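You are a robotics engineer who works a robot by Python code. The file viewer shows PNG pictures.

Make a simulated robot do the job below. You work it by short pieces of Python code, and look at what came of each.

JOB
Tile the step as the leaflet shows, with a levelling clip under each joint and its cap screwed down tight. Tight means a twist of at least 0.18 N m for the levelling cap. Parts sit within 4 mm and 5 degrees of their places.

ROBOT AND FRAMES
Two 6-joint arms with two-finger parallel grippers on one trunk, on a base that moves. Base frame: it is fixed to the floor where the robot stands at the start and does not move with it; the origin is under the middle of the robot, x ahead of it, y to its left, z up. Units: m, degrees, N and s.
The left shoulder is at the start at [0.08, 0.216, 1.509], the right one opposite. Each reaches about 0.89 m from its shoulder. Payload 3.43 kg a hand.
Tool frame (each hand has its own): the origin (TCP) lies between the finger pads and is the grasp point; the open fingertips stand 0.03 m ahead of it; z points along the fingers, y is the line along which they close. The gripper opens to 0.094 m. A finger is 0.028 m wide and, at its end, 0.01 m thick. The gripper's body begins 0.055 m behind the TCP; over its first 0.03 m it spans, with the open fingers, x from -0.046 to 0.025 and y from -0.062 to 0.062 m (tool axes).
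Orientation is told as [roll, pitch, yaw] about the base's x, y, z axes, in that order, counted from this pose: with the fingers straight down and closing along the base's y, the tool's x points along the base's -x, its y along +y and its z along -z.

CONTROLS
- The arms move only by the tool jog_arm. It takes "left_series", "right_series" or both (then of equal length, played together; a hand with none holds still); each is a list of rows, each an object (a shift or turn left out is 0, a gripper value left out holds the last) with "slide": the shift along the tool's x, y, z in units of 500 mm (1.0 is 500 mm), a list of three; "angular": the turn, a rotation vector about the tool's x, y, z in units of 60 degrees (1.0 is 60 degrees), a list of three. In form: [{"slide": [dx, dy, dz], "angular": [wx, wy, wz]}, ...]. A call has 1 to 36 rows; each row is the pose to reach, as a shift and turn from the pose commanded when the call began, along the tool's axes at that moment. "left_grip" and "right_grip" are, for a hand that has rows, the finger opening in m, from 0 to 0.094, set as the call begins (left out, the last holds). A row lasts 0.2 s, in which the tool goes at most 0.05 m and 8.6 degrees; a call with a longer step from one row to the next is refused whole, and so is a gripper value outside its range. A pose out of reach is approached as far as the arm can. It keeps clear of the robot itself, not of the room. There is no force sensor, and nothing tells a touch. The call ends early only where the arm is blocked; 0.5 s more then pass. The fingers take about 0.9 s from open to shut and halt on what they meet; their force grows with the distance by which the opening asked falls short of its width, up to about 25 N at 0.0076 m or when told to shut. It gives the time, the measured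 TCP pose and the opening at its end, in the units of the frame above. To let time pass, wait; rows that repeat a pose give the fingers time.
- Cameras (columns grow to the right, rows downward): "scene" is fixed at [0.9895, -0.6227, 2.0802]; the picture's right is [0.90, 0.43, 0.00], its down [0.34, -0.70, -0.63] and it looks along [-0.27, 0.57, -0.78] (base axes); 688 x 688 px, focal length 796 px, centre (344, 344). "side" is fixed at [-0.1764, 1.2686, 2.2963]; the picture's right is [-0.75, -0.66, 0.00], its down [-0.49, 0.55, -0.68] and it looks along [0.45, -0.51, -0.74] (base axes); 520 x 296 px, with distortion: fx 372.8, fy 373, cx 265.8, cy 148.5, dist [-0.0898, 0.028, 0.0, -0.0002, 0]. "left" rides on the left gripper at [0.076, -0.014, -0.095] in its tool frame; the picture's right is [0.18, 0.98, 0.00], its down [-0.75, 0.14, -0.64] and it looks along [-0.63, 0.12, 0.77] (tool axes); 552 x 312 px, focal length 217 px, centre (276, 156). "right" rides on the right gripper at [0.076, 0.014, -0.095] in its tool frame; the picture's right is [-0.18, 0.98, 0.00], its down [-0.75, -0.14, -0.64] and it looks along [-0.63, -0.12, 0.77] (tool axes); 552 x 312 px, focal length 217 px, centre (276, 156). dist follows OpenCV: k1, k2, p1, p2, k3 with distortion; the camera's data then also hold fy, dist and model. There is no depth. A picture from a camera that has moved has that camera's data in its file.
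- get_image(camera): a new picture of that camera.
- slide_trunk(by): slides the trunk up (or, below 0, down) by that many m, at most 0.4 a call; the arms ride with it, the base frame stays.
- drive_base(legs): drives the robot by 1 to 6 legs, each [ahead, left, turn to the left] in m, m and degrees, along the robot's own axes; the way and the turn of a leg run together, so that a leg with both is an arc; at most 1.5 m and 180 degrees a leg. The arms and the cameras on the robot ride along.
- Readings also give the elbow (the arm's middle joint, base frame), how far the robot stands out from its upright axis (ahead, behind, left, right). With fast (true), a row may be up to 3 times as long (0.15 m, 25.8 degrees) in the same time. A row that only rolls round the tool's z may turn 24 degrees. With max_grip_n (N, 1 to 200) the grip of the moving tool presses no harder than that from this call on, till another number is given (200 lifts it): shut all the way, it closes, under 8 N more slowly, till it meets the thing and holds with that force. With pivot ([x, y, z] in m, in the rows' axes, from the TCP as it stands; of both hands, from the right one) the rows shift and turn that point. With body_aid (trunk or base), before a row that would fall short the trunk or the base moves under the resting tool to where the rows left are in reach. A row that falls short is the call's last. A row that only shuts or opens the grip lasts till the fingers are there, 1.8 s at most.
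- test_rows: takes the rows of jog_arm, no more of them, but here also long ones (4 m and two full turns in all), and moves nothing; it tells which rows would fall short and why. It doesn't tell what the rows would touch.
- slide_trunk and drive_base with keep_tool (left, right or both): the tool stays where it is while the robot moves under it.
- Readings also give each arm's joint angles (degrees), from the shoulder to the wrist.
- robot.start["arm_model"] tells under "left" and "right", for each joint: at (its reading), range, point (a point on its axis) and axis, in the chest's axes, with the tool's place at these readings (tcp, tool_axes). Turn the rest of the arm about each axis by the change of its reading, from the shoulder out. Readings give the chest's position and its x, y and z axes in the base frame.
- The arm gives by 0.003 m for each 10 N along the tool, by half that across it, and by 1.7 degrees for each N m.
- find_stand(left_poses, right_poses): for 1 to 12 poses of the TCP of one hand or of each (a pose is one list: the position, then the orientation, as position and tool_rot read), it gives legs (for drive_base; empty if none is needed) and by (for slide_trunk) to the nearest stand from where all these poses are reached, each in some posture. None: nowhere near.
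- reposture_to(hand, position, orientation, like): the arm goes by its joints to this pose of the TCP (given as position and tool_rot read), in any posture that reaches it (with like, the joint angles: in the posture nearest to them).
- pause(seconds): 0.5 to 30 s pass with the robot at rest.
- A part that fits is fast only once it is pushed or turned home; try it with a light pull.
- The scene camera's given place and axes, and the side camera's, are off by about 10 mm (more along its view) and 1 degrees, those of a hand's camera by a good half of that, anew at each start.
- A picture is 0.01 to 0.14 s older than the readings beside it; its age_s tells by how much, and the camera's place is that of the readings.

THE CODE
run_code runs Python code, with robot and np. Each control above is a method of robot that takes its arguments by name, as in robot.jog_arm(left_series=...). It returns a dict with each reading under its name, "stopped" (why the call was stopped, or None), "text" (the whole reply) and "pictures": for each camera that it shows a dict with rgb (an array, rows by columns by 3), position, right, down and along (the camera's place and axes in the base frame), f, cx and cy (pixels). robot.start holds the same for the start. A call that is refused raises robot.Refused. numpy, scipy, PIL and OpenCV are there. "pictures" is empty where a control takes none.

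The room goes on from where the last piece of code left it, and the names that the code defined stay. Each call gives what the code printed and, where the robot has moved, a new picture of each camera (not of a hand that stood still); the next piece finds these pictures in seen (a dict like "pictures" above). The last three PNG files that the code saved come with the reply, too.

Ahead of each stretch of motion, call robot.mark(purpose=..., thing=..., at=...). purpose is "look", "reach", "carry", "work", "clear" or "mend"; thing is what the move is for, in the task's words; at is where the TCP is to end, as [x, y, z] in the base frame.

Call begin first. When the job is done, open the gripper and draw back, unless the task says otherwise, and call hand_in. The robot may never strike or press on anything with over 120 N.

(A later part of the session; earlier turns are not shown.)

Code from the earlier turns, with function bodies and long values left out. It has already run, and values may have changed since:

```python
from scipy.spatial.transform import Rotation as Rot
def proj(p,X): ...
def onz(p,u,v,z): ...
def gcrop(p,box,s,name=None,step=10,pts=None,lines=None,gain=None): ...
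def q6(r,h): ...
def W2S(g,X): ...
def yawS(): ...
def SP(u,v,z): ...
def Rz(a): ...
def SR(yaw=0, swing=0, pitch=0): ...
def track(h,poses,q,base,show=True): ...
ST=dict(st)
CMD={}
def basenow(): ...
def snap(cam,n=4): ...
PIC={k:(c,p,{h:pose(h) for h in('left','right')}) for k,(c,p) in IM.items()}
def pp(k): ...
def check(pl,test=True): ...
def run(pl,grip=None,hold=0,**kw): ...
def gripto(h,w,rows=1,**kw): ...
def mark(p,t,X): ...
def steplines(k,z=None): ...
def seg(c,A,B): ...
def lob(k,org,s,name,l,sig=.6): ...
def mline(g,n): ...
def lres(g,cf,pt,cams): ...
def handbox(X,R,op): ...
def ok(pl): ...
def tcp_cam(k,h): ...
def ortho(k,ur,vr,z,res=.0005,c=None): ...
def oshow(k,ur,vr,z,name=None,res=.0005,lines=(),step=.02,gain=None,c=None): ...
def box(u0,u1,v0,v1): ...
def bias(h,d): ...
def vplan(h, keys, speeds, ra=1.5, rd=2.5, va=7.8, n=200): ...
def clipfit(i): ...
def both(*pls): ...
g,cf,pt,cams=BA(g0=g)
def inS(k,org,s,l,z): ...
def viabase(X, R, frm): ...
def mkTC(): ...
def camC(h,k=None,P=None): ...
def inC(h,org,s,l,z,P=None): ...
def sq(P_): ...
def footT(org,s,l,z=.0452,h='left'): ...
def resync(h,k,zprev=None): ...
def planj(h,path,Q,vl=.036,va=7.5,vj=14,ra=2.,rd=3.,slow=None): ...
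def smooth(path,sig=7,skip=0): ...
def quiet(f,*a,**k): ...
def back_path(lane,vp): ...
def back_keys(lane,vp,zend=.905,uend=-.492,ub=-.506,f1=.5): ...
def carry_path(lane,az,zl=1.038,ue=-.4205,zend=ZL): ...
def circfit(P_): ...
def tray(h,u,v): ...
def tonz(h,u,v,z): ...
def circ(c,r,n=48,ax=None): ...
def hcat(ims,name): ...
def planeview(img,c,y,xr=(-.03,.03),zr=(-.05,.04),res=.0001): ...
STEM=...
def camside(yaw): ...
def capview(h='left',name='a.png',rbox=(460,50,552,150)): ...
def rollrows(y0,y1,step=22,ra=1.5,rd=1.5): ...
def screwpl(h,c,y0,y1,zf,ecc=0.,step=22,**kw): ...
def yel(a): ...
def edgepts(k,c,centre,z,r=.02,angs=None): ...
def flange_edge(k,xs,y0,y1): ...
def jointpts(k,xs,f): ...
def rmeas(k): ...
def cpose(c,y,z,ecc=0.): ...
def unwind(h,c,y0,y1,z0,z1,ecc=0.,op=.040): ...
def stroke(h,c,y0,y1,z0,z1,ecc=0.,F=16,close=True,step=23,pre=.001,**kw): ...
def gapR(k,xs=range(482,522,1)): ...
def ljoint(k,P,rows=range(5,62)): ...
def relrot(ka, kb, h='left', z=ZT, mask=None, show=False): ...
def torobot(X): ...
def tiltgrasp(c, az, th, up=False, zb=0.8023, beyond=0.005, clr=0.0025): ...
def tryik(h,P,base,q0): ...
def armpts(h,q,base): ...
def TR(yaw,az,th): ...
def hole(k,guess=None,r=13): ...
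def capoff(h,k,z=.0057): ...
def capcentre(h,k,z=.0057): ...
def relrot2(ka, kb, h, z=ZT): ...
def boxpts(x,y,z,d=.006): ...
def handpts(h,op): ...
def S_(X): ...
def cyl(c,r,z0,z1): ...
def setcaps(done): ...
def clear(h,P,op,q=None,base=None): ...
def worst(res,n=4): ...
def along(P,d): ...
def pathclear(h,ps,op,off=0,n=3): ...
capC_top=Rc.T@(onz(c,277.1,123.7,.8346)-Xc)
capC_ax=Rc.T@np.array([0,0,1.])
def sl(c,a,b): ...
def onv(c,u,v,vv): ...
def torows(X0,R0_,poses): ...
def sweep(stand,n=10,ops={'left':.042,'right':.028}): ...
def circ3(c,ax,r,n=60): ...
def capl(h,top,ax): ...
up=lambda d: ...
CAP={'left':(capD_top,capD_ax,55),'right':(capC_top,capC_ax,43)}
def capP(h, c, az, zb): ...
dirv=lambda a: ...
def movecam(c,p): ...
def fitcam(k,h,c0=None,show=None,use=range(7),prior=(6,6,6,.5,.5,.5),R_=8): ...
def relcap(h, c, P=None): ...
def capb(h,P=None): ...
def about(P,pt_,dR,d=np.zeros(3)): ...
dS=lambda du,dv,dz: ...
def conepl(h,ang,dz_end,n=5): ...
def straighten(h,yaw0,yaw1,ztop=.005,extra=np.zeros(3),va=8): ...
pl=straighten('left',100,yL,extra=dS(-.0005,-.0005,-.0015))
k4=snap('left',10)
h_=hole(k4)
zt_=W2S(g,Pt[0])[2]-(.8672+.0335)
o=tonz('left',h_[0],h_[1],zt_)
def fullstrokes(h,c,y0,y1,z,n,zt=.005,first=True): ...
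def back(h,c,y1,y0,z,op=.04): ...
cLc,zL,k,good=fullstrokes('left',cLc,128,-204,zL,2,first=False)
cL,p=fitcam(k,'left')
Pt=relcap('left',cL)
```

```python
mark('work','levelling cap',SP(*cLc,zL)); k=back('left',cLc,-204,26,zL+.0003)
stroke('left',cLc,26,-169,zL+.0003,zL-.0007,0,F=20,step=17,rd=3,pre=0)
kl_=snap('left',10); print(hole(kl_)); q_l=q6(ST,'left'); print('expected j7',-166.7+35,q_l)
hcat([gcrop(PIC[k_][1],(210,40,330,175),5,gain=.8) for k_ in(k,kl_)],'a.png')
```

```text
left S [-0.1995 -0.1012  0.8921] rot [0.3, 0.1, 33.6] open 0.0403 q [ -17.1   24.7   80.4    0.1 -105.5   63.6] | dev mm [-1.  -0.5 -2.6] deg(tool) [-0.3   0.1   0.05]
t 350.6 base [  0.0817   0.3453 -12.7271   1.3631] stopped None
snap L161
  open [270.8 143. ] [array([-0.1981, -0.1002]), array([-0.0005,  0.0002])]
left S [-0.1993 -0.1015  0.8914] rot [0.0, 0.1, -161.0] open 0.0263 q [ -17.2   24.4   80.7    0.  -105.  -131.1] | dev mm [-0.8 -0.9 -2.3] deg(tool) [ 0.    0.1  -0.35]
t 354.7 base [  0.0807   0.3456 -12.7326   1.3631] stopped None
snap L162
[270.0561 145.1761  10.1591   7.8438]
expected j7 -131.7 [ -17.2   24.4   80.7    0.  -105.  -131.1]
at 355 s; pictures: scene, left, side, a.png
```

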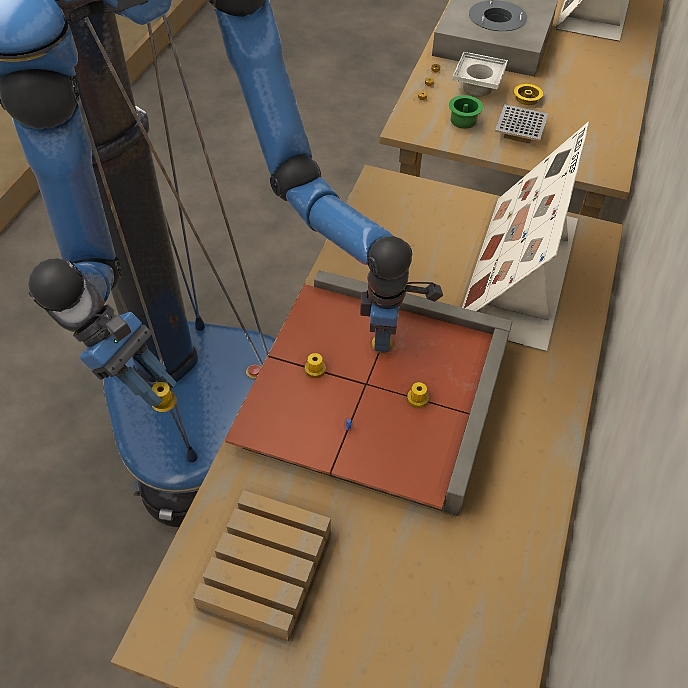

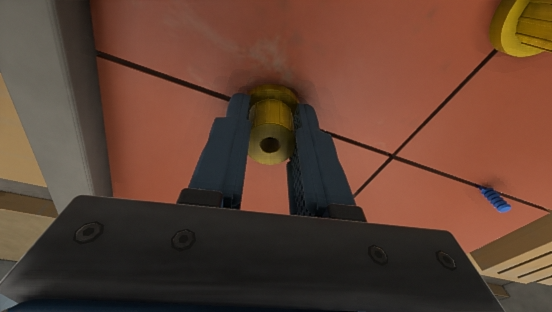

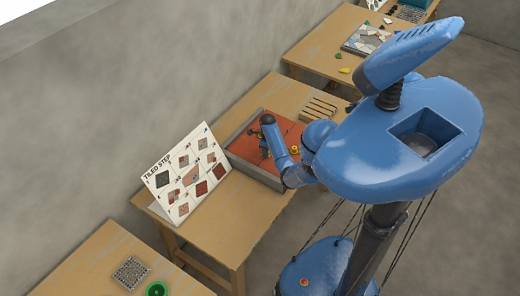

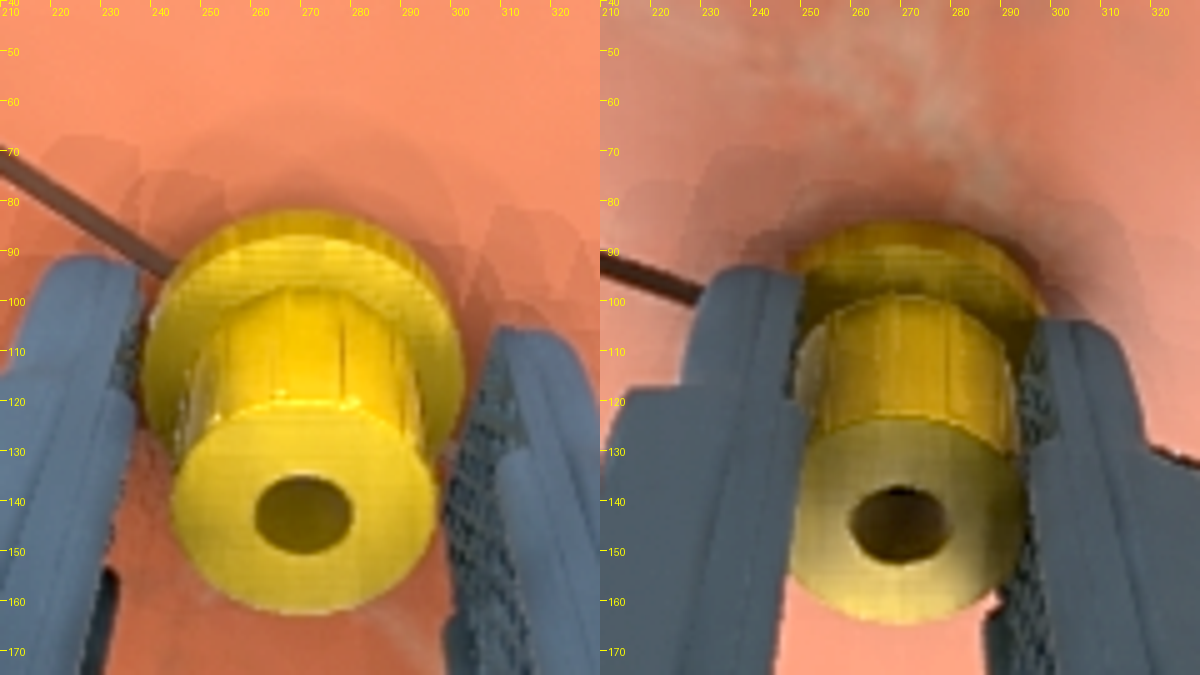

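```python
mark('clear','levelling cap',CMD['left'][0]); gripto('left',.045)
ku=snap('left',10); print(q_l,q6(ST,'left')); relrot2(kl_,ku,'left')
# plan: left draws back while the right brings its cap
XL=W2S(g,CMD['left'][0])
plL=vplan('left',[(SP(XL[0],XL[1],.917),SR(-168)),(SP(XL[0]-.012,XL[1]+.015,.948),TR(-160,-30,4)),(SP(-.27,.12,.985),TR(-110,-10,22))],[.02,.028,.04])
azR=30; PH=capP('right',STEM['R']-.04*dirv(azR),azR,.888)
XR=W2S(g,capb('right'))
plR=vplan('right',[capP('right',(-.33,-.385),15,.955),PH],[.04,.03])
pl=both(plL,plR)
pathclear('left',plL['left'],.045,0,2); pathclear('right',plR['right'],.027,0,2); print(ok(pl))
```

```text
left S [-0.2022 -0.1     0.89  ] rot [-0.1, 0.0, -161.4] open 0.0458 q [ -17.2   24.3   80.9    0.  -105.1 -131.6] | dev mm [-3.6  0.6 -3.7] deg(tool) [0.1  0.   0.05]
t 355.7 base [  0.0803   0.346  -12.7271   1.3631] stopped None
snap L163
[ -17.2   24.4   80.7    0.  -105.  -131.1] [ -17.2   24.3   80.9    0.  -105.1 -131.6]
turn deg -0.58 -> N m 0.341 shift mm [ 1.28  0.93 -0.53] n 9093
  err 0.015 maxstep [5. 4. 8. 1. 3. 6.] min [ -17.   -7.   81.   -3. -114. -131.] max [   5.   26.  137.    0. -106.  -96.]
[-0.199 -0.101  0.9  ] [ -17.   25.   81.    0. -106. -131.] fing/caps 16, fing/floor 17
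[-0.199 -0.101  0.918] [ -17.   26.   84.    0. -109. -131.] fing/caps 21, fing/floor 35
[-0.206 -0.093  0.941] [ -17.   24.   91.   -0. -112. -126.] fing/caps 38, fing/floor 56
[-0.216 -0.076  0.953] [ -16.   20.   99.   -1. -114. -120.] fing/caps 50, fing/kerb 64
[-0.225 -0.057  0.962] [ -15.   16.  106.   -1. -114. -114.] fing/kerb 61, fing/caps 61
[-0.234 -0.035  0.969] [ -14.   12.  113.   -2. -114. -109.] fing/kerb 62, fing/caps 75
[-0.242 -0.008  0.975] [ -12.    9.  119.   -2. -114. -105.] fing/kerb 64, fing/floor 87
[-0.25   0.022  0.98 ] [  -9.    5.  124.   -3. -114. -101.] fing/kerb 68, fing/floor 102
[-0.258  0.056  0.983] [  -5.    1.  129.   -3. -112.  -98.] fing/kerb 75, fing/floor 141
[-0.265  0.09   0.985] [   0.   -3.  134.   -3. -110.  -96.] fing/kerb 92, fing/floor 142
[-0.269  0.113  0.985] [   4.   -6.  136.   -2. -109.  -96.] fing/kerb 106, fing/floor 142
[-0.27   0.12   0.985] [   5.   -7.  137.   -2. -108.  -96.] fing/kerb 111, fing/floor 142
  err 0.0 maxstep [5. 2. 6. 1. 3. 3.] min [   8.   -1.   95.   33. -105.  125.] max [ 38.  12. 139.  36. -83. 148.]
[-0.468 -0.45   1.063] [  38.   -1.  139.   33. -105.  148.] fing/floor 229, body/floor 270
[-0.44  -0.437  1.049] [  33.   -0.  135.   33. -102.  146.] fing/floor 215, body/floor 256
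[-0.409 -0.422  1.033] [  29.    1.  131.   33. -100.  143.] fing/floor 148, fing/caps 236
[-0.379 -0.407  1.016] [ 24.   2. 125.  33. -97. 140.] fing/floor 132, fing/caps 205
[-0.35  -0.392  0.999] [ 20.   4. 120.  34. -94. 137.] fing/floor 114, body/floor 165
[-0.328 -0.379  0.985] [ 17.   5. 115.  34. -92. 135.] fing/floor 100, body/floor 141
[-0.307 -0.367  0.97 ] [ 14.   7. 110.  34. -90. 133.] fing/floor 86, fing/caps 119
[-0.286 -0.355  0.956] [ 12.   9. 105.  35. -87. 130.] fing/floor 71, fing/caps 92
[-0.267 -0.343  0.942] [ 10.  11. 100.  35. -85. 128.] fing/floor 57, fing/caps 68
[-0.255 -0.336  0.932] [  8.  12.  97.  36. -84. 126.] fing/floor 48, fing/caps 52
[-0.251 -0.333  0.929] [  8.  12.  95.  36. -83. 125.] fing/floor 45, fing/caps 47
True
at 356 s; pictures: scene, left, side
```

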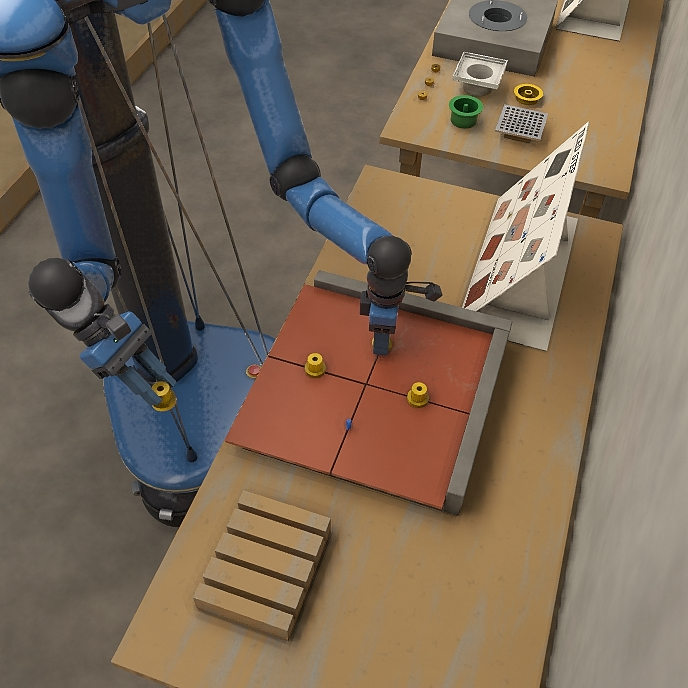

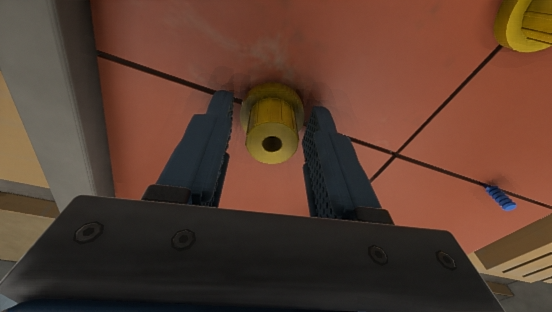

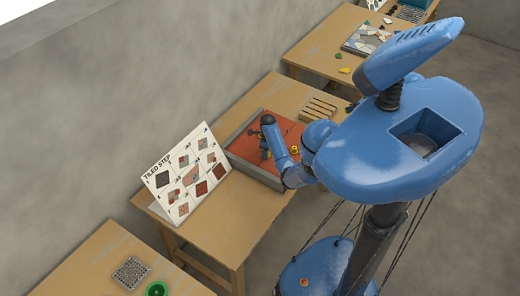

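```python
plL=vplan('left',[(SP(XL[0],XL[1],.917),SR(-168)),(SP(XL[0]-.008,XL[1]+.012,.946),TR(-162,-30,8)),(SP(-.275,.17,.985),TR(-125,-5,30))],[.02,.028,.042])
pl=both(plL,plR); check(pl,False)
if ok(pl):
    mark('carry','levelling cap',PH[0]); run(pl)
    k1=snap('right',10); c=camC('right',k1)
    cR,p=fitcam(k1,'right',show='b.png'); Pt=relcap('right',cR); print('cap bottom',W2S(g,capb('right',Pt)),'axis',Rz(yawS()).T@Pt[1]@CAP['right'][1])
    p=proj(cR,SP(*STEM['R'],.875)); print(p)
    hcat([gcrop(PIC[k1][1],(int(p[0])-22,int(p[1])-20,int(p[0])+22,int(p[1])+28),14,step=5,gain=1,pts=[p]),gcrop(PIC[k1][1],(235,80,330,175),7,gain=.7,lines=capl('right',capC_top,capC_ax))],'a.png')
```

```text
left 12 rows  err 0.0 maxstep [ 7.  5. 10.  2.  3.  5.] min [ -17.  -14.   81.   -6. -110. -131.] max [  14.   26.  141.    0.  -97. -113.]
   end q [  14.  -14.  141.   -1.  -97. -119.]
right 12 rows  err 0.0 maxstep [5. 2. 6. 1. 3. 3.] min [   8.   -1.   95.   33. -105.  125.] max [ 38.  12. 139.  36. -83. 148.]
   end q [  8.  12.  95.  36. -83. 125.]
left S [-0.2762  0.1693  0.9843] rot [26.2, 14.7, -114.2] open 0.0458 q [  13.7  -14.9  141.1   -0.9  -96.5 -119. ] | dev mm [-1.2 -0.7 -0.7] deg(tool) [0.29 0.08 0.35]
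right S [-0.2514 -0.3364  0.9266] rot [-0.2, 42.8, -142.9] open 0.0271 q [  8.4  12.1  95.6  35.7 -83.4 125.3] | dev mm [-0.6 -3.3 -2.7] deg(tool) [-0.18 -0.2   0.41]
t 359.2 base [  0.0803   0.3461 -12.7271   1.3631] stopped None
snap R164
d mm (step) [-2.03 -2.45 -1.8 ] deg [-0.3   0.17 -0.22] {0: (23, 0.02), 1: (16, -0.04), 2: (25, 0.03), 3: (10, -0.22), 4: (18, -0.07), 6: (2, 0.44)}
cap bottom [-0.2385 -0.3278  0.886 ] axis [0.0029 0.0052 1.    ]
[274.0641  81.0081]
at 359 s; pictures: scene, right, left, side, b.png, a.png
```

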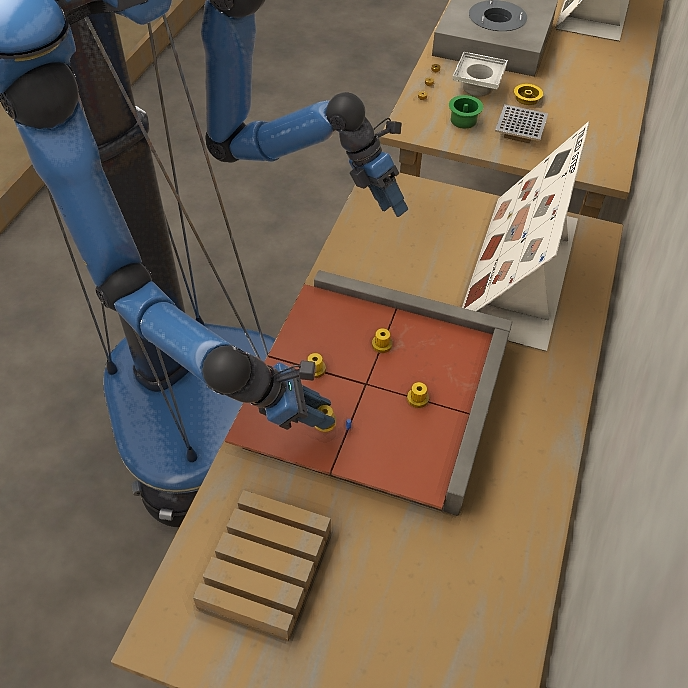

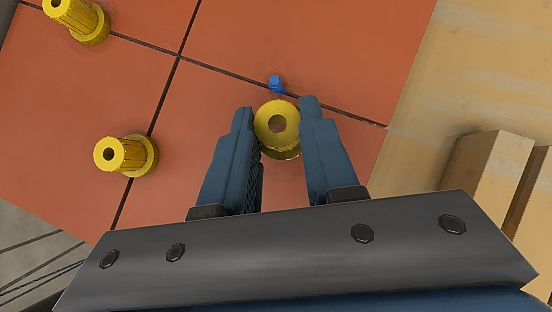

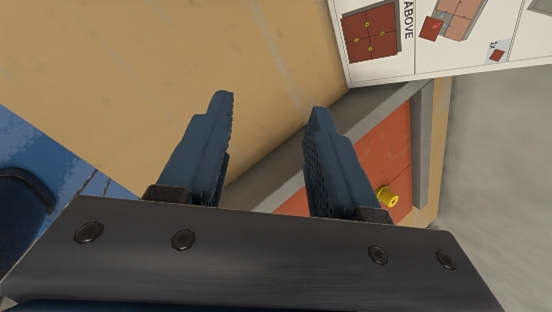

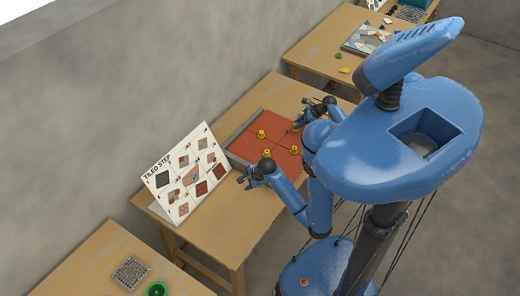

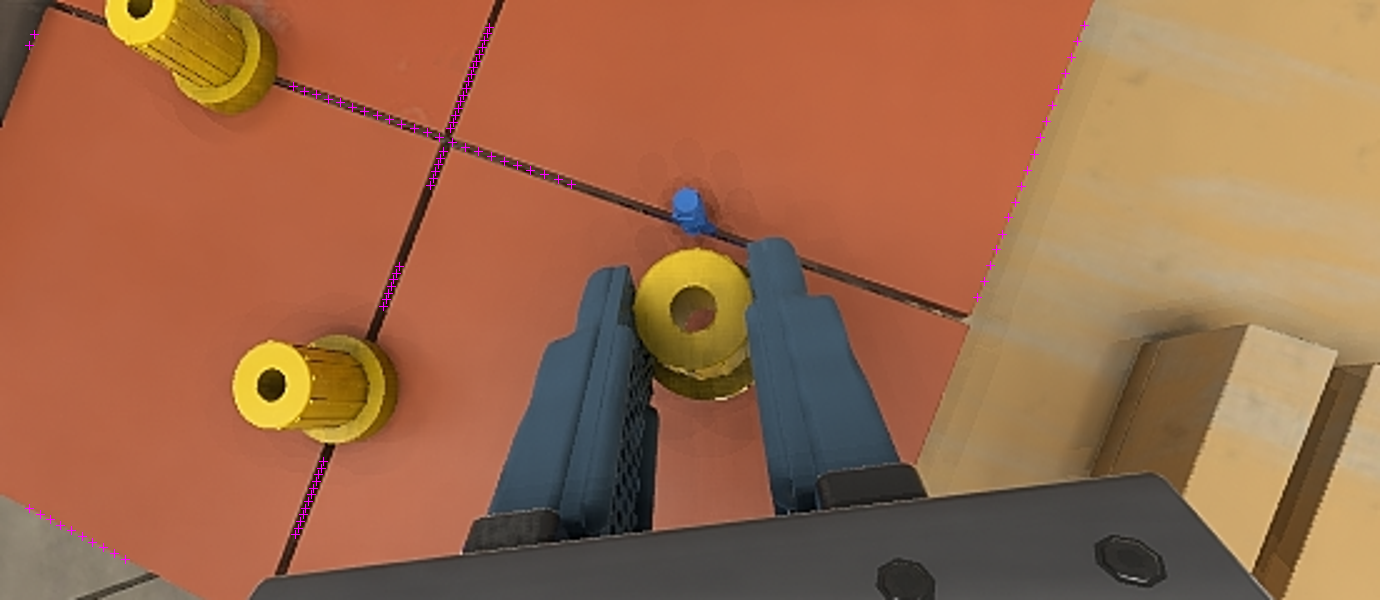

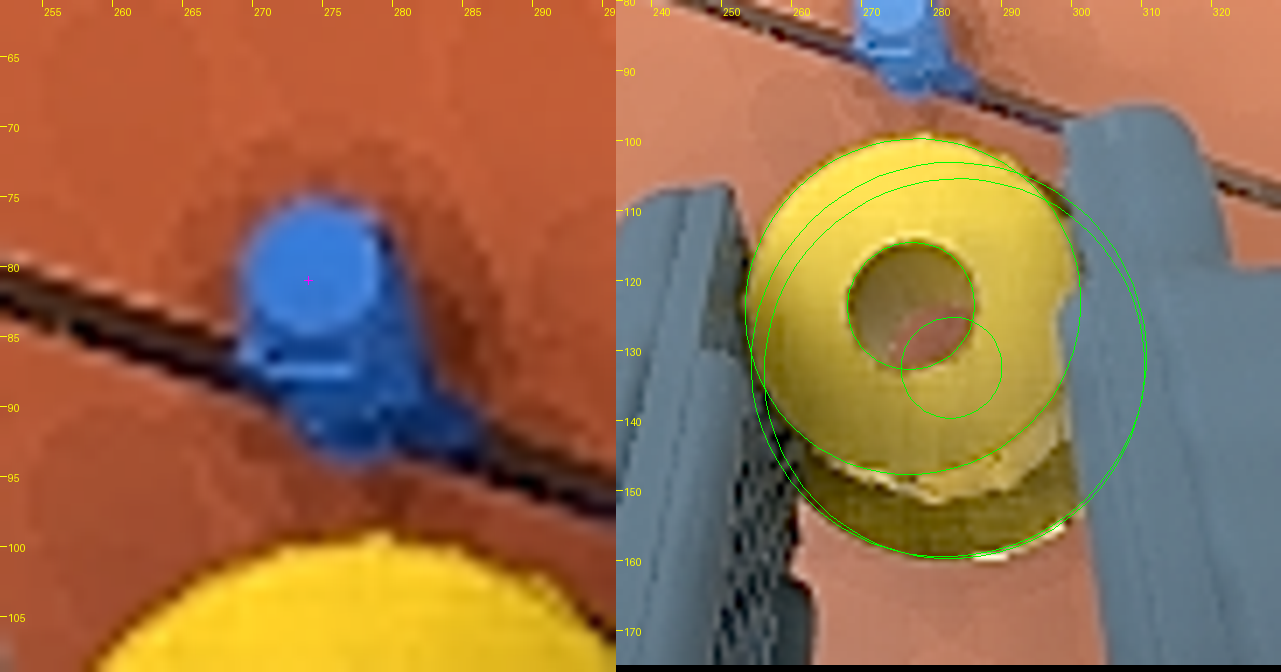

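```python
cb=W2S(g,capb('right',Pt)); st=W2S(g,onz(cR,274.2,80.0,.8755)); print(cb,st); d=st-cb
axS=Rz(yawS()).T@Pt[1]@CAP['right'][1]
P0=CMD['right']; b0=capb('right')
dR=Rot.from_rotvec(dS(axS[1],-axS[0],0)*.8).as_matrix(); print(Rz(yawS()).T@dR@dS(*axS))
Pa=about(P0,b0,dR,dS(d[0],d[1],-.004)); Pb=about(P0,b0,dR,dS(d[0],d[1],.8652-cb[2]))
pl=vplan('right',[Pa,Pb],[.016,.004])
mark('carry','levelling cap',Pb[0]); run(pl)
k2=snap('right',10)
cR,p=fitcam(k2,'right'); Pt=relcap('right',cR); print('cap bottom',W2S(g,capb('right',Pt)),'axis',Rz(yawS()).T@Pt[1]@CAP['right'][1],'cmd',W2S(g,capb('right')))
gcrop(PIC[k2][1],(235,80,330,175),7,'a.png',gain=.7,lines=capl('right',capC_top,capC_ax))
```

```text
[-0.2385 -0.3278  0.886 ] [-0.2009 -0.3044  0.8755]
[0.0006 0.001  1.    ]
right S [-0.2158 -0.3131  0.9081] rot [-0.2, 43.4, -142.7] open 0.0271 q [  3.6  15.2  87.6  34.8 -76.4 126. ] | dev mm [-2.5 -3.2 -0.3] deg(tool) [-0.14  0.17  0.16]
t 361.3 base [  0.0823   0.3459 -12.7271   1.3642] stopped None
snap R165
d mm (step) [-4.42 -3.33 -1.12] deg [-0.   -0.31 -0.35] {0: (15, 0.0), 1: (19, 0.04), 2: (13, -0.06), 4: (24, -0.0)}
cap bottom [-0.2019 -0.3046  0.8661] axis [-0.0077 -0.0041  1.    ] cmd [-0.1985 -0.3011  0.8672]
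at 361 s; pictures: scene, right, side, a.png
```

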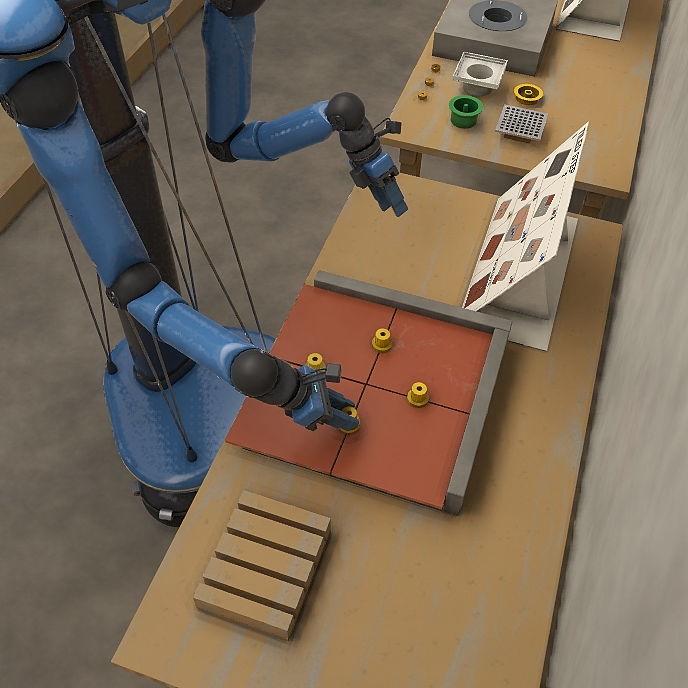

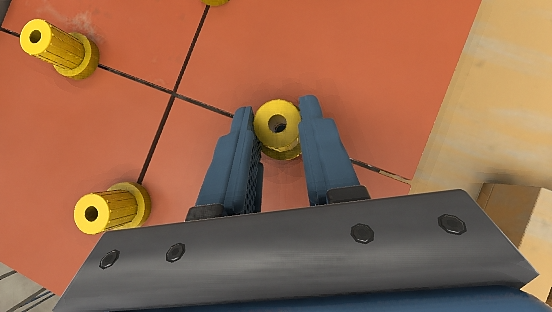

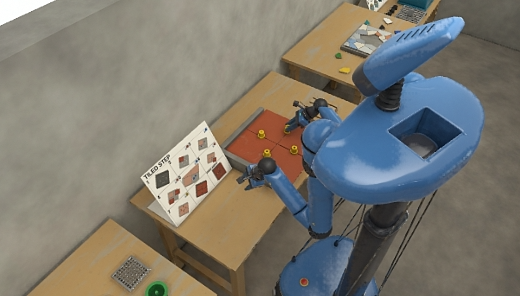

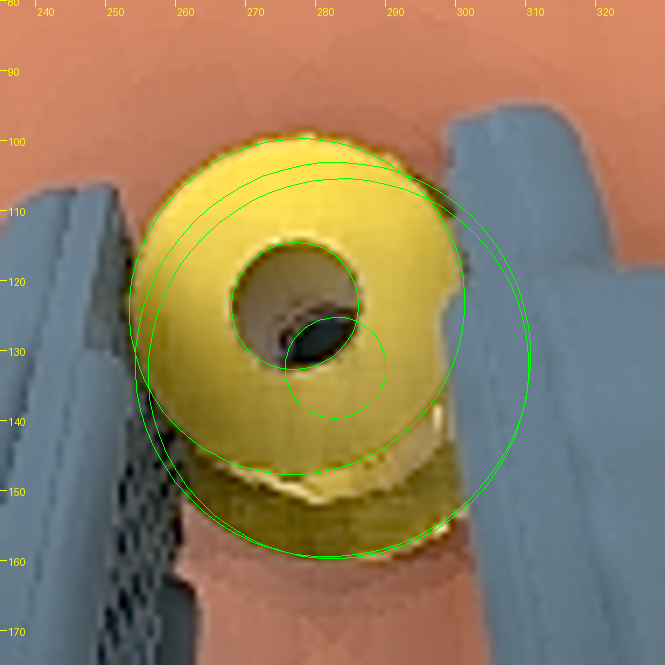

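```python
pl=conepl('right',-25,.0018); check(pl,False)
mark('work','levelling cap',pl['right'][-1][0]); run(pl)
k3=snap('right',8); cR,p=fitcam(k3,'right'); Pt=relcap('right',cR); print('cap bottom',W2S(g,capb('right',Pt)),'cmd',W2S(g,capb('right')))
yR=155
p1=straighten('right',185,185+35,ztop=.006,extra=dS(0,0,0))
Pe=p1['right'][-1]; cRc=W2S(g,Pe[0])[:2]; zR=W2S(g,Pe[0])[2]; print(cRc,zR)
p2=screwpl('right',cRc,-140,yR,lambda s,y:zR,0,23,ra=1)
pl={'right':[CMD['right']]+p1['right'][:-1]+p2['right']}
Q,E=track('right',pl['right'],q6(ST,'right'),basenow()); print(len(Q),Q[-1])
allc=[clear('right',P,.046,q) for P,q in zip(pl['right'],Q)]; print(worst({k:min(c[k] for c in allc) for k in allc[0]},5)); print(ok(pl))
for a,b_ in zip(pl['right'],pl['right'][1:]): print(np.degrees(Rot.from_matrix(a[1].T@b_[1]).as_rotvec()).round(1),end=' ')
```

```text
right 6 rows  err 0.0 maxstep [2. 2. 3. 5. 3. 8.] min [ -4.   9.  89.  16. -74. 130.] max [  2.  14.  96.  33. -65. 157.]
   end q [ -4.   9.  96.  16. -65. 157.]
right S [-0.2164 -0.3056  0.9101] rot [-0.1, 43.2, -167.6] open 0.0271 q [ -3.6   8.6  96.6  16.3 -65.  156.9] | dev mm [-0.8 -2.7  0.2] deg(tool) [-0.17 -0.03  0.09]
t 362.9 base [  0.0818   0.3449 -12.7326   1.3652] stopped None
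snap R166
d mm (step) [-3.62 -3.02 -2.82] deg [-0.12 -0.12 -0.25] {0: (15, 0.0), 1: (3, -0.02), 4: (22, 0.01)}
cap bottom [-0.2017 -0.3046  0.8659] cmd [-0.1985 -0.3011  0.8687]
[-0.1986 -0.3012] 0.908189931485749
  err 0.0 maxstep [ 2.  4.  5.  4.  7. 21.] min [ -10.    9.   66.    0. -101. -165.] max [ -4.  35.  96.  16. -65. 157.]
24 [ -10.1083   35.0914   65.6694    0.0026 -100.7705 -165.275 ]
fing/caps 14, fing/floor 25, body/caps 56, body/floor 66, cam/caps 106
True
[ 1.1 -2.  -1.2] [ 2.7 -5.5 -3.5] [ 2.6 -6.  -4.1] [ 2.2 -6.  -4.3] [ 1.7 -6.  -4.5] [ 1.2 -6.  -4.7] [ 0.7 -6.  -4.8] [ 0.2 -4.5 -3.6] [  0.2  -1.5 -11.9] [  0.    0.  -21.5] [  0.    0.  -21.5] [  0.    0.  -21.5] [  0.    0.  -21.5] [  0.    0.  -21.5] [  0.    0.  -21.5] [  0.    0.  -21.5] [  0.    0.  -21.5] [  0.    0.  -21.5] [  0.    0.  -21.5] [  0.    0.  -21.5] [  0.    0.  -21.5] [  0.    0.  -19.7] [ 0.   0.  -7.2]
at 363 s; pictures: scene, right, side
```

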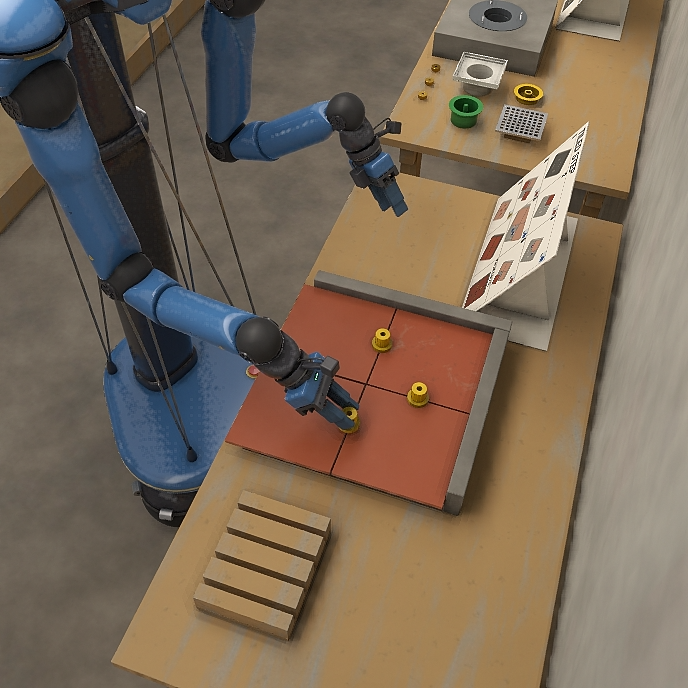

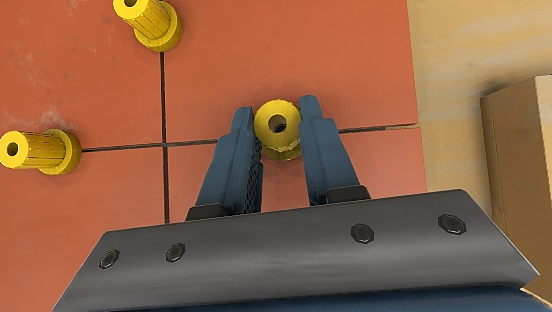

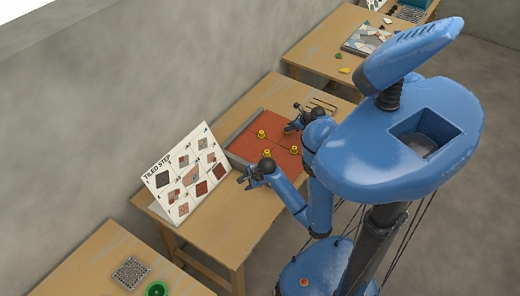

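```python
p1=straighten('right',185,185+35,ztop=.006,extra=dS(-.0012,-.0001,-.0006))
Pe=p1['right'][-1]; cRc=W2S(g,Pe[0])[:2]; zR=W2S(g,Pe[0])[2]
p2=screwpl('right',cRc,-140,yR,lambda s,y:zR,0,23,ra=1)
pl={'right':[CMD['right']]+p1['right']+p2['right']}
mark('reach','levelling cap',pl['right'][-1][0]); run(pl,{'right':.046})
k4=snap('right',10); h_=hole(k4); print(h_)
cR,p=fitcam(k4,'right'); Pt=relcap('right',cR); print('true TCP',W2S(g,Pt[0]),'cmd',W2S(g,CMD['right'][0]),'tool z',Rz(yawS()).T@Pt[1][:,2])
for zt_ in(.0045,.0057,.007): print(zt_,capcentre('right',k4,zt_))
o=tonz('right',h_[0],h_[1],.0057)
gcrop(PIC[k4][1],(215,40,345,175),6,'a.png',gain=.8,lines=capl('right',o,np.array([0,0,-1.])))
```

```text
right S [-0.2022 -0.3041  0.9071] rot [0.0, -0.3, 162.7] open 0.0461 q [  -9.6   34.7   66.4    0.1 -101.3 -165.9] | dev mm [-2.4 -2.8 -0.5] deg(tool) [-0.   -0.3  -0.05]
t 368.7 base [  0.0817   0.3451 -12.7271   1.3652] stopped None
snap R167
[280.0977 141.1804   9.8935   7.9029]
d mm (step) [-4.08 -0.3  -2.26] deg [-0.16  0.04  0.33] {0: (18, 0.01), 1: (16, 0.01), 4: (27, 0.01), 6: (7, -0.2)}
true TCP [-0.2042 -0.3022  0.9053] cmd [-0.1998 -0.3013  0.9076] tool z [-0.0007 -0.0028 -1.    ]
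0.0045 (array([-0.1984, -0.3027]), array([0.0018, 0.0007]))
0.0057 (array([-0.1992, -0.3022]), array([0.001 , 0.0006]))
0.007 (array([-0.1999, -0.3017]), array([0.0001, 0.0004]))
at 369 s; pictures: scene, right, side, a.png
```

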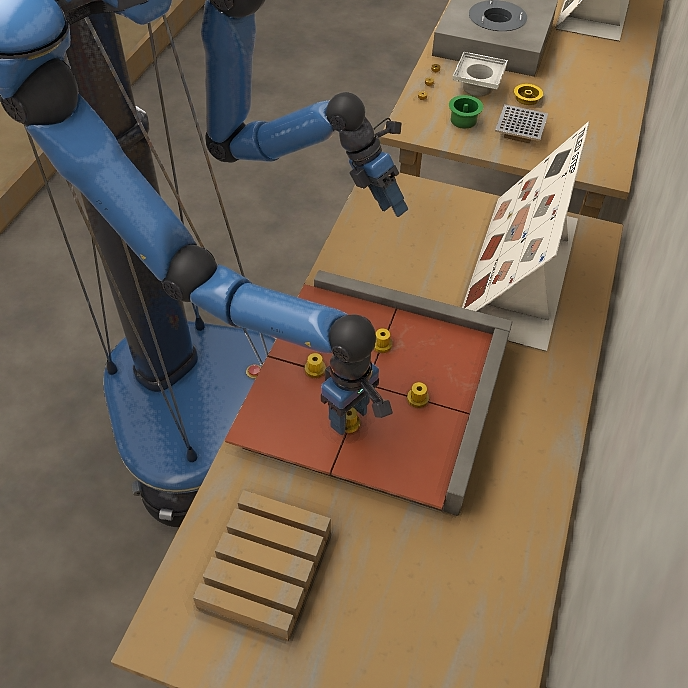

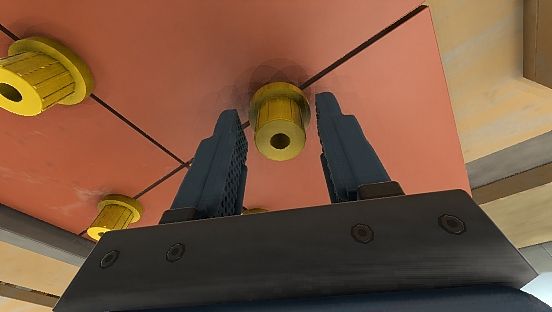

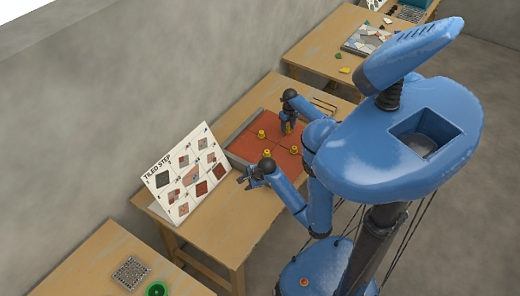

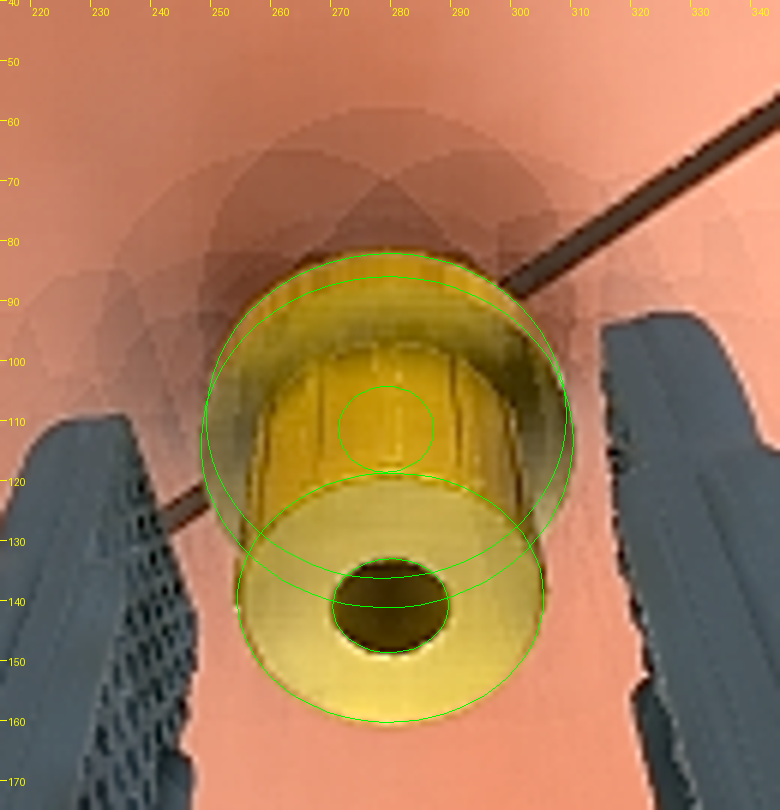

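```python
cRc,zR,k,good=fullstrokes('right',(-.1989,-.3023),155,-177,zR+.0003,4,zt=.0055)
cR,p=fitcam(k,'right'); Pt=relcap('right',cR); print('true TCP',W2S(g,Pt[0]),'cmd',W2S(g,CMD['right'][0]),good)
gcrop(PIC[k][1],(215,20,345,175),5,'a.png',gain=.8)
```

```text
right S [-0.2008 -0.3067  0.9027] rot [-0.2, 0.0, -169.6] open 0.027 q [  -9.4   34.8   65.5    0.2 -100.3  166.3] | dev mm [-1.9 -4.4 -1.5] deg(tool) [0.2  0.   0.25]
t 373.1 base [  0.0816   0.3453 -12.7271   1.3653] stopped None
snap R168
  held [279.7 144.1] [-0.0008  0.    ]
right S [-0.2009 -0.3067  0.9028] rot [-0.3, 0.2, 162.7] open 0.0403 q [  -9.4   34.6   65.9    0.1 -100.3 -165.9] | dev mm [-2.  -4.4 -1.4] deg(tool) [ 0.3   0.2  -0.05]
t 377.4 base [  0.0817   0.3451 -12.7271   1.3652] stopped None
snap R169
  open [279.2 143.3] [-0.199  -0.3021] [-0.0002 -0.0002]
right S [-0.2005 -0.3056  0.8991] rot [-0.3, 0.0, -169.4] open 0.0255 q [ -9.4  34.9  64.8   0.2 -99.7 166.1] | dev mm [-1.6 -3.3 -1.4] deg(tool) [0.3  0.   0.05]
t 383.3 base [  0.0815   0.3452 -12.7271   1.3653] stopped None
snap R170
  held [279.4 144.5] [-0.001  -0.0002]
right S [-0.2004 -0.3069  0.8998] rot [-0.2, -0.1, 162.8] open 0.0407 q [  -9.3   34.9   64.6    0.3  -99.7 -166.1] | dev mm [-1.5 -4.6 -0.7] deg(tool) [ 0.2  -0.1  -0.15]
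t 387.5 base [  0.0816   0.3451 -12.7271   1.3652] stopped None
snap R171
  open [278.8 145.4] [-0.2001 -0.301 ] [-0.0016 -0.0007]
right S [-0.2016 -0.3035  0.8963] rot [-0.1, -0.1, -169.5] open 0.0266 q [ -9.5  34.5  64.7   0.2 -99.3 166.4] | dev mm [-1.9 -2.1 -0.5] deg(tool) [ 0.1  -0.1   0.15]
t 391.9 base [  0.0815   0.3452 -12.7271   1.3653] stopped None
snap R172
  held [279.2 143.2] [-0.0001 -0.0002]
right S [-0.201  -0.3037  0.8968] rot [-0.3, -0.3, 162.9] open 0.0399 q [  -9.4   34.6   64.7    0.3  -99.4 -166. ] | dev mm [-1.3 -2.3 -0. ] deg(tool) [ 0.3  -0.3  -0.25]
t 395.9 base [  0.0818   0.3451 -12.7271   1.3652] stopped None
snap R173
  open [279.1 143.9] [-0.2002 -0.3009] [-0.0006 -0.0003]
right S [-0.2016 -0.3054  0.8926] rot [-0.2, 0.0, -169.9] open 0.0254 q [ -9.5  34.5  64.2   0.1 -98.7 166.6] | dev mm [-1.9 -4.  -0.5] deg(tool) [0.2  0.   0.55]
t 400.7 base [  0.0813   0.3453 -12.7271   1.3653] stopped None
snap R174
  held [279.3 143.7] [-0.0005 -0.0001]
d mm (step) [-5.18 -3.68 -1.56] deg [ 0.12 -0.18 -0.27] {0: (19, -0.0), 1: (24, -0.01), 2: (11, 0.03), 4: (22, 0.08)}
true TCP [-0.2046 -0.3046  0.8914] cmd [-0.1997 -0.3014  0.8931] True
at 401 s; pictures: scene, right, side, a.png
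```

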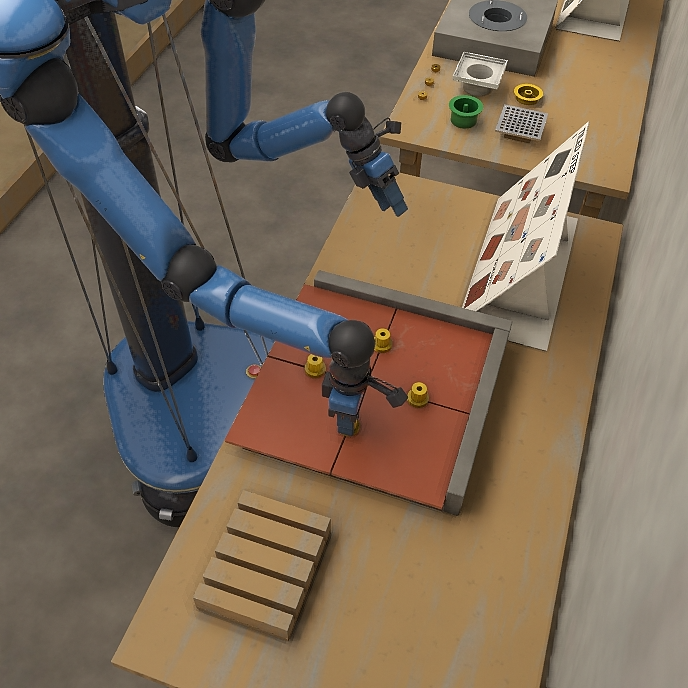

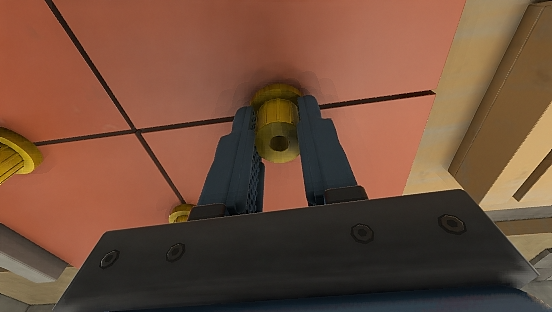

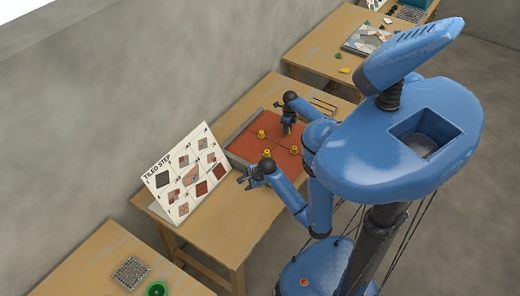

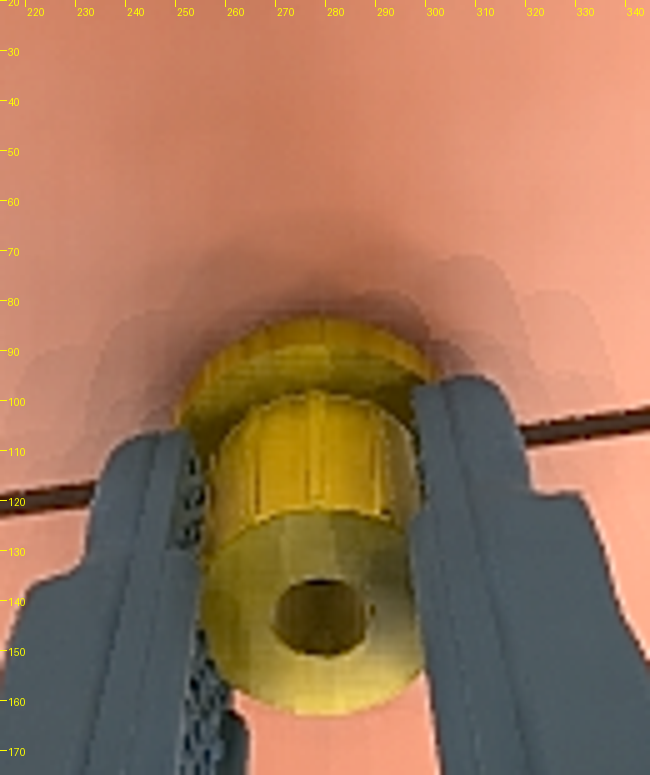

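```python
mark('work','levelling cap',SP(*cRc,zR)); k=back('right',cRc,-177,53,zR+.0003)
stroke('right',cRc,53,-142,zR+.0003,zR-.0005,0,F=20,step=17,rd=3,pre=0)
kl_=snap('right',10); print(hole(kl_)); q_l=q6(ST,'right'); print('expected j7',166.3-35,q_l)
hcat([gcrop(PIC[k_][1],(220,40,340,175),5,gain=.8) for k_ in(k,kl_)],'a.png')
```

```text
right S [-0.2009 -0.3058  0.8929] rot [0.3, 0.0, 60.5] open 0.0404 q [ -9.5  34.7  64.    0.1 -98.9 -63.8] | dev mm [-1.2 -4.4 -0.5] deg(tool) [-0.3  -0.    0.15]
t 404.2 base [  0.0817   0.3452 -12.7271   1.3652] stopped None
snap R175
  open [279.8 145.6] [array([-0.1988, -0.3003]), array([-0.0015, -0.0001])]
right S [-0.2001 -0.3044  0.8927] rot [0.2, 0.3, -133.8] open 0.0271 q [ -9.4  34.3  64.3   0.2 -98.4 130.7] | dev mm [-0.3 -3.   0.1] deg(tool) [-0.2   0.3  -0.55]
t 408.1 base [  0.082    0.3453 -12.7271   1.3653] stopped None
snap R176
[279.2737 144.6803  10.0169   7.9537]
expected j7 131.3 [ -9.4  34.3  64.3   0.2 -98.4 130.7]
at 408 s; pictures: scene, right, side, a.png
```

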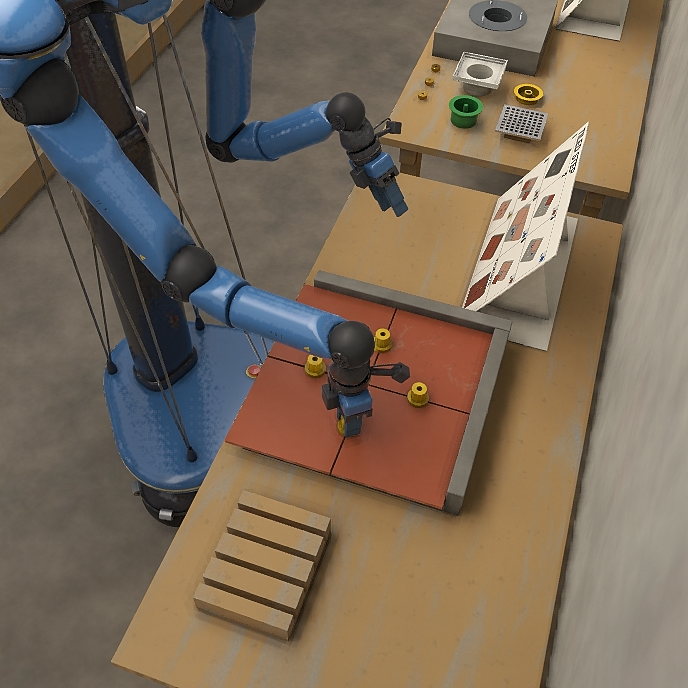

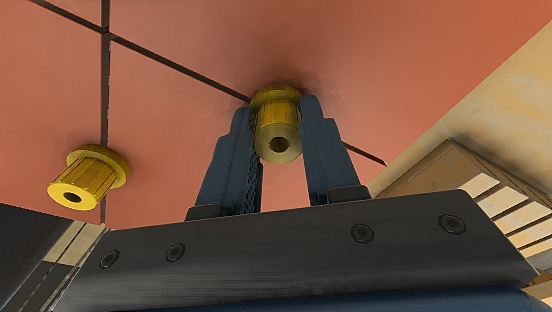

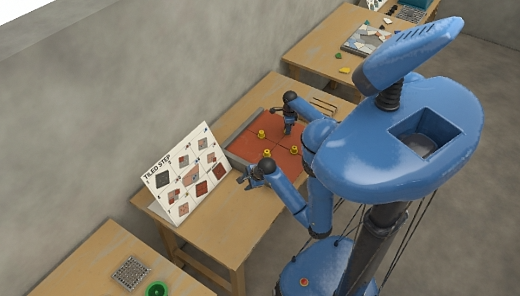

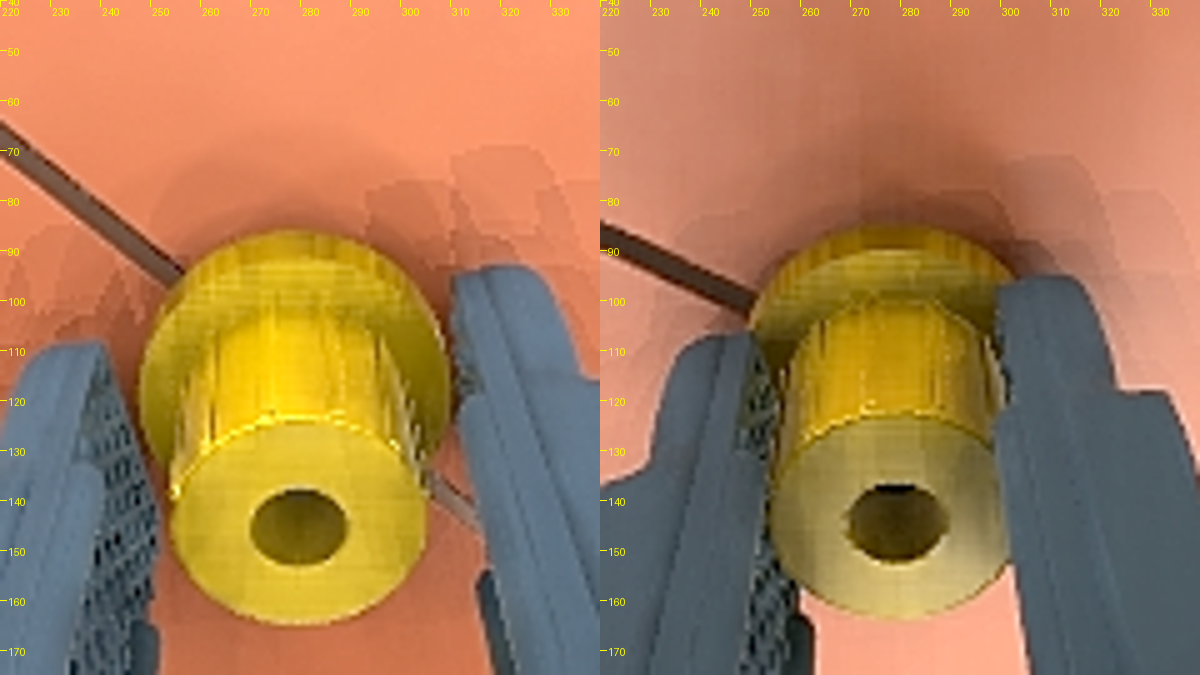

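```python
mark('clear','levelling cap',CMD['right'][0]); gripto('right',.046)
ku=snap('right',10); print(q_l,q6(ST,'right')); relrot2(kl_,ku,'right')
hcat([gcrop(PIC[k_][1],(255,125,305,165),7,gain=.8) for k_ in('R132','R135','R175',ku)],'a.png')
hcat([gcrop(PIC[k_][1],(245,122,295,162),7,gain=.8) for k_ in('L109','L113','L161','L163')],'b.png')
```

```text
right S [-0.2023 -0.3043  0.8913] rot [0.0, 0.1, -134.5] open 0.0463 q [ -9.5  34.3  64.4   0.1 -98.5 131.3] | dev mm [-2.6 -2.9 -1.3] deg(tool) [-0.    0.1   0.15]
t 409.1 base [  0.0819   0.345  -12.7326   1.3652] stopped None
snap R177
[ -9.4  34.3  64.3   0.2 -98.4 130.7] [ -9.5  34.3  64.4   0.1 -98.5 131.3]
turn deg -0.605 -> N m 0.356 shift mm [0.57 0.37 0.1 ] n 11292
at 409 s; pictures: scene, right, side, a.png, b.png
```

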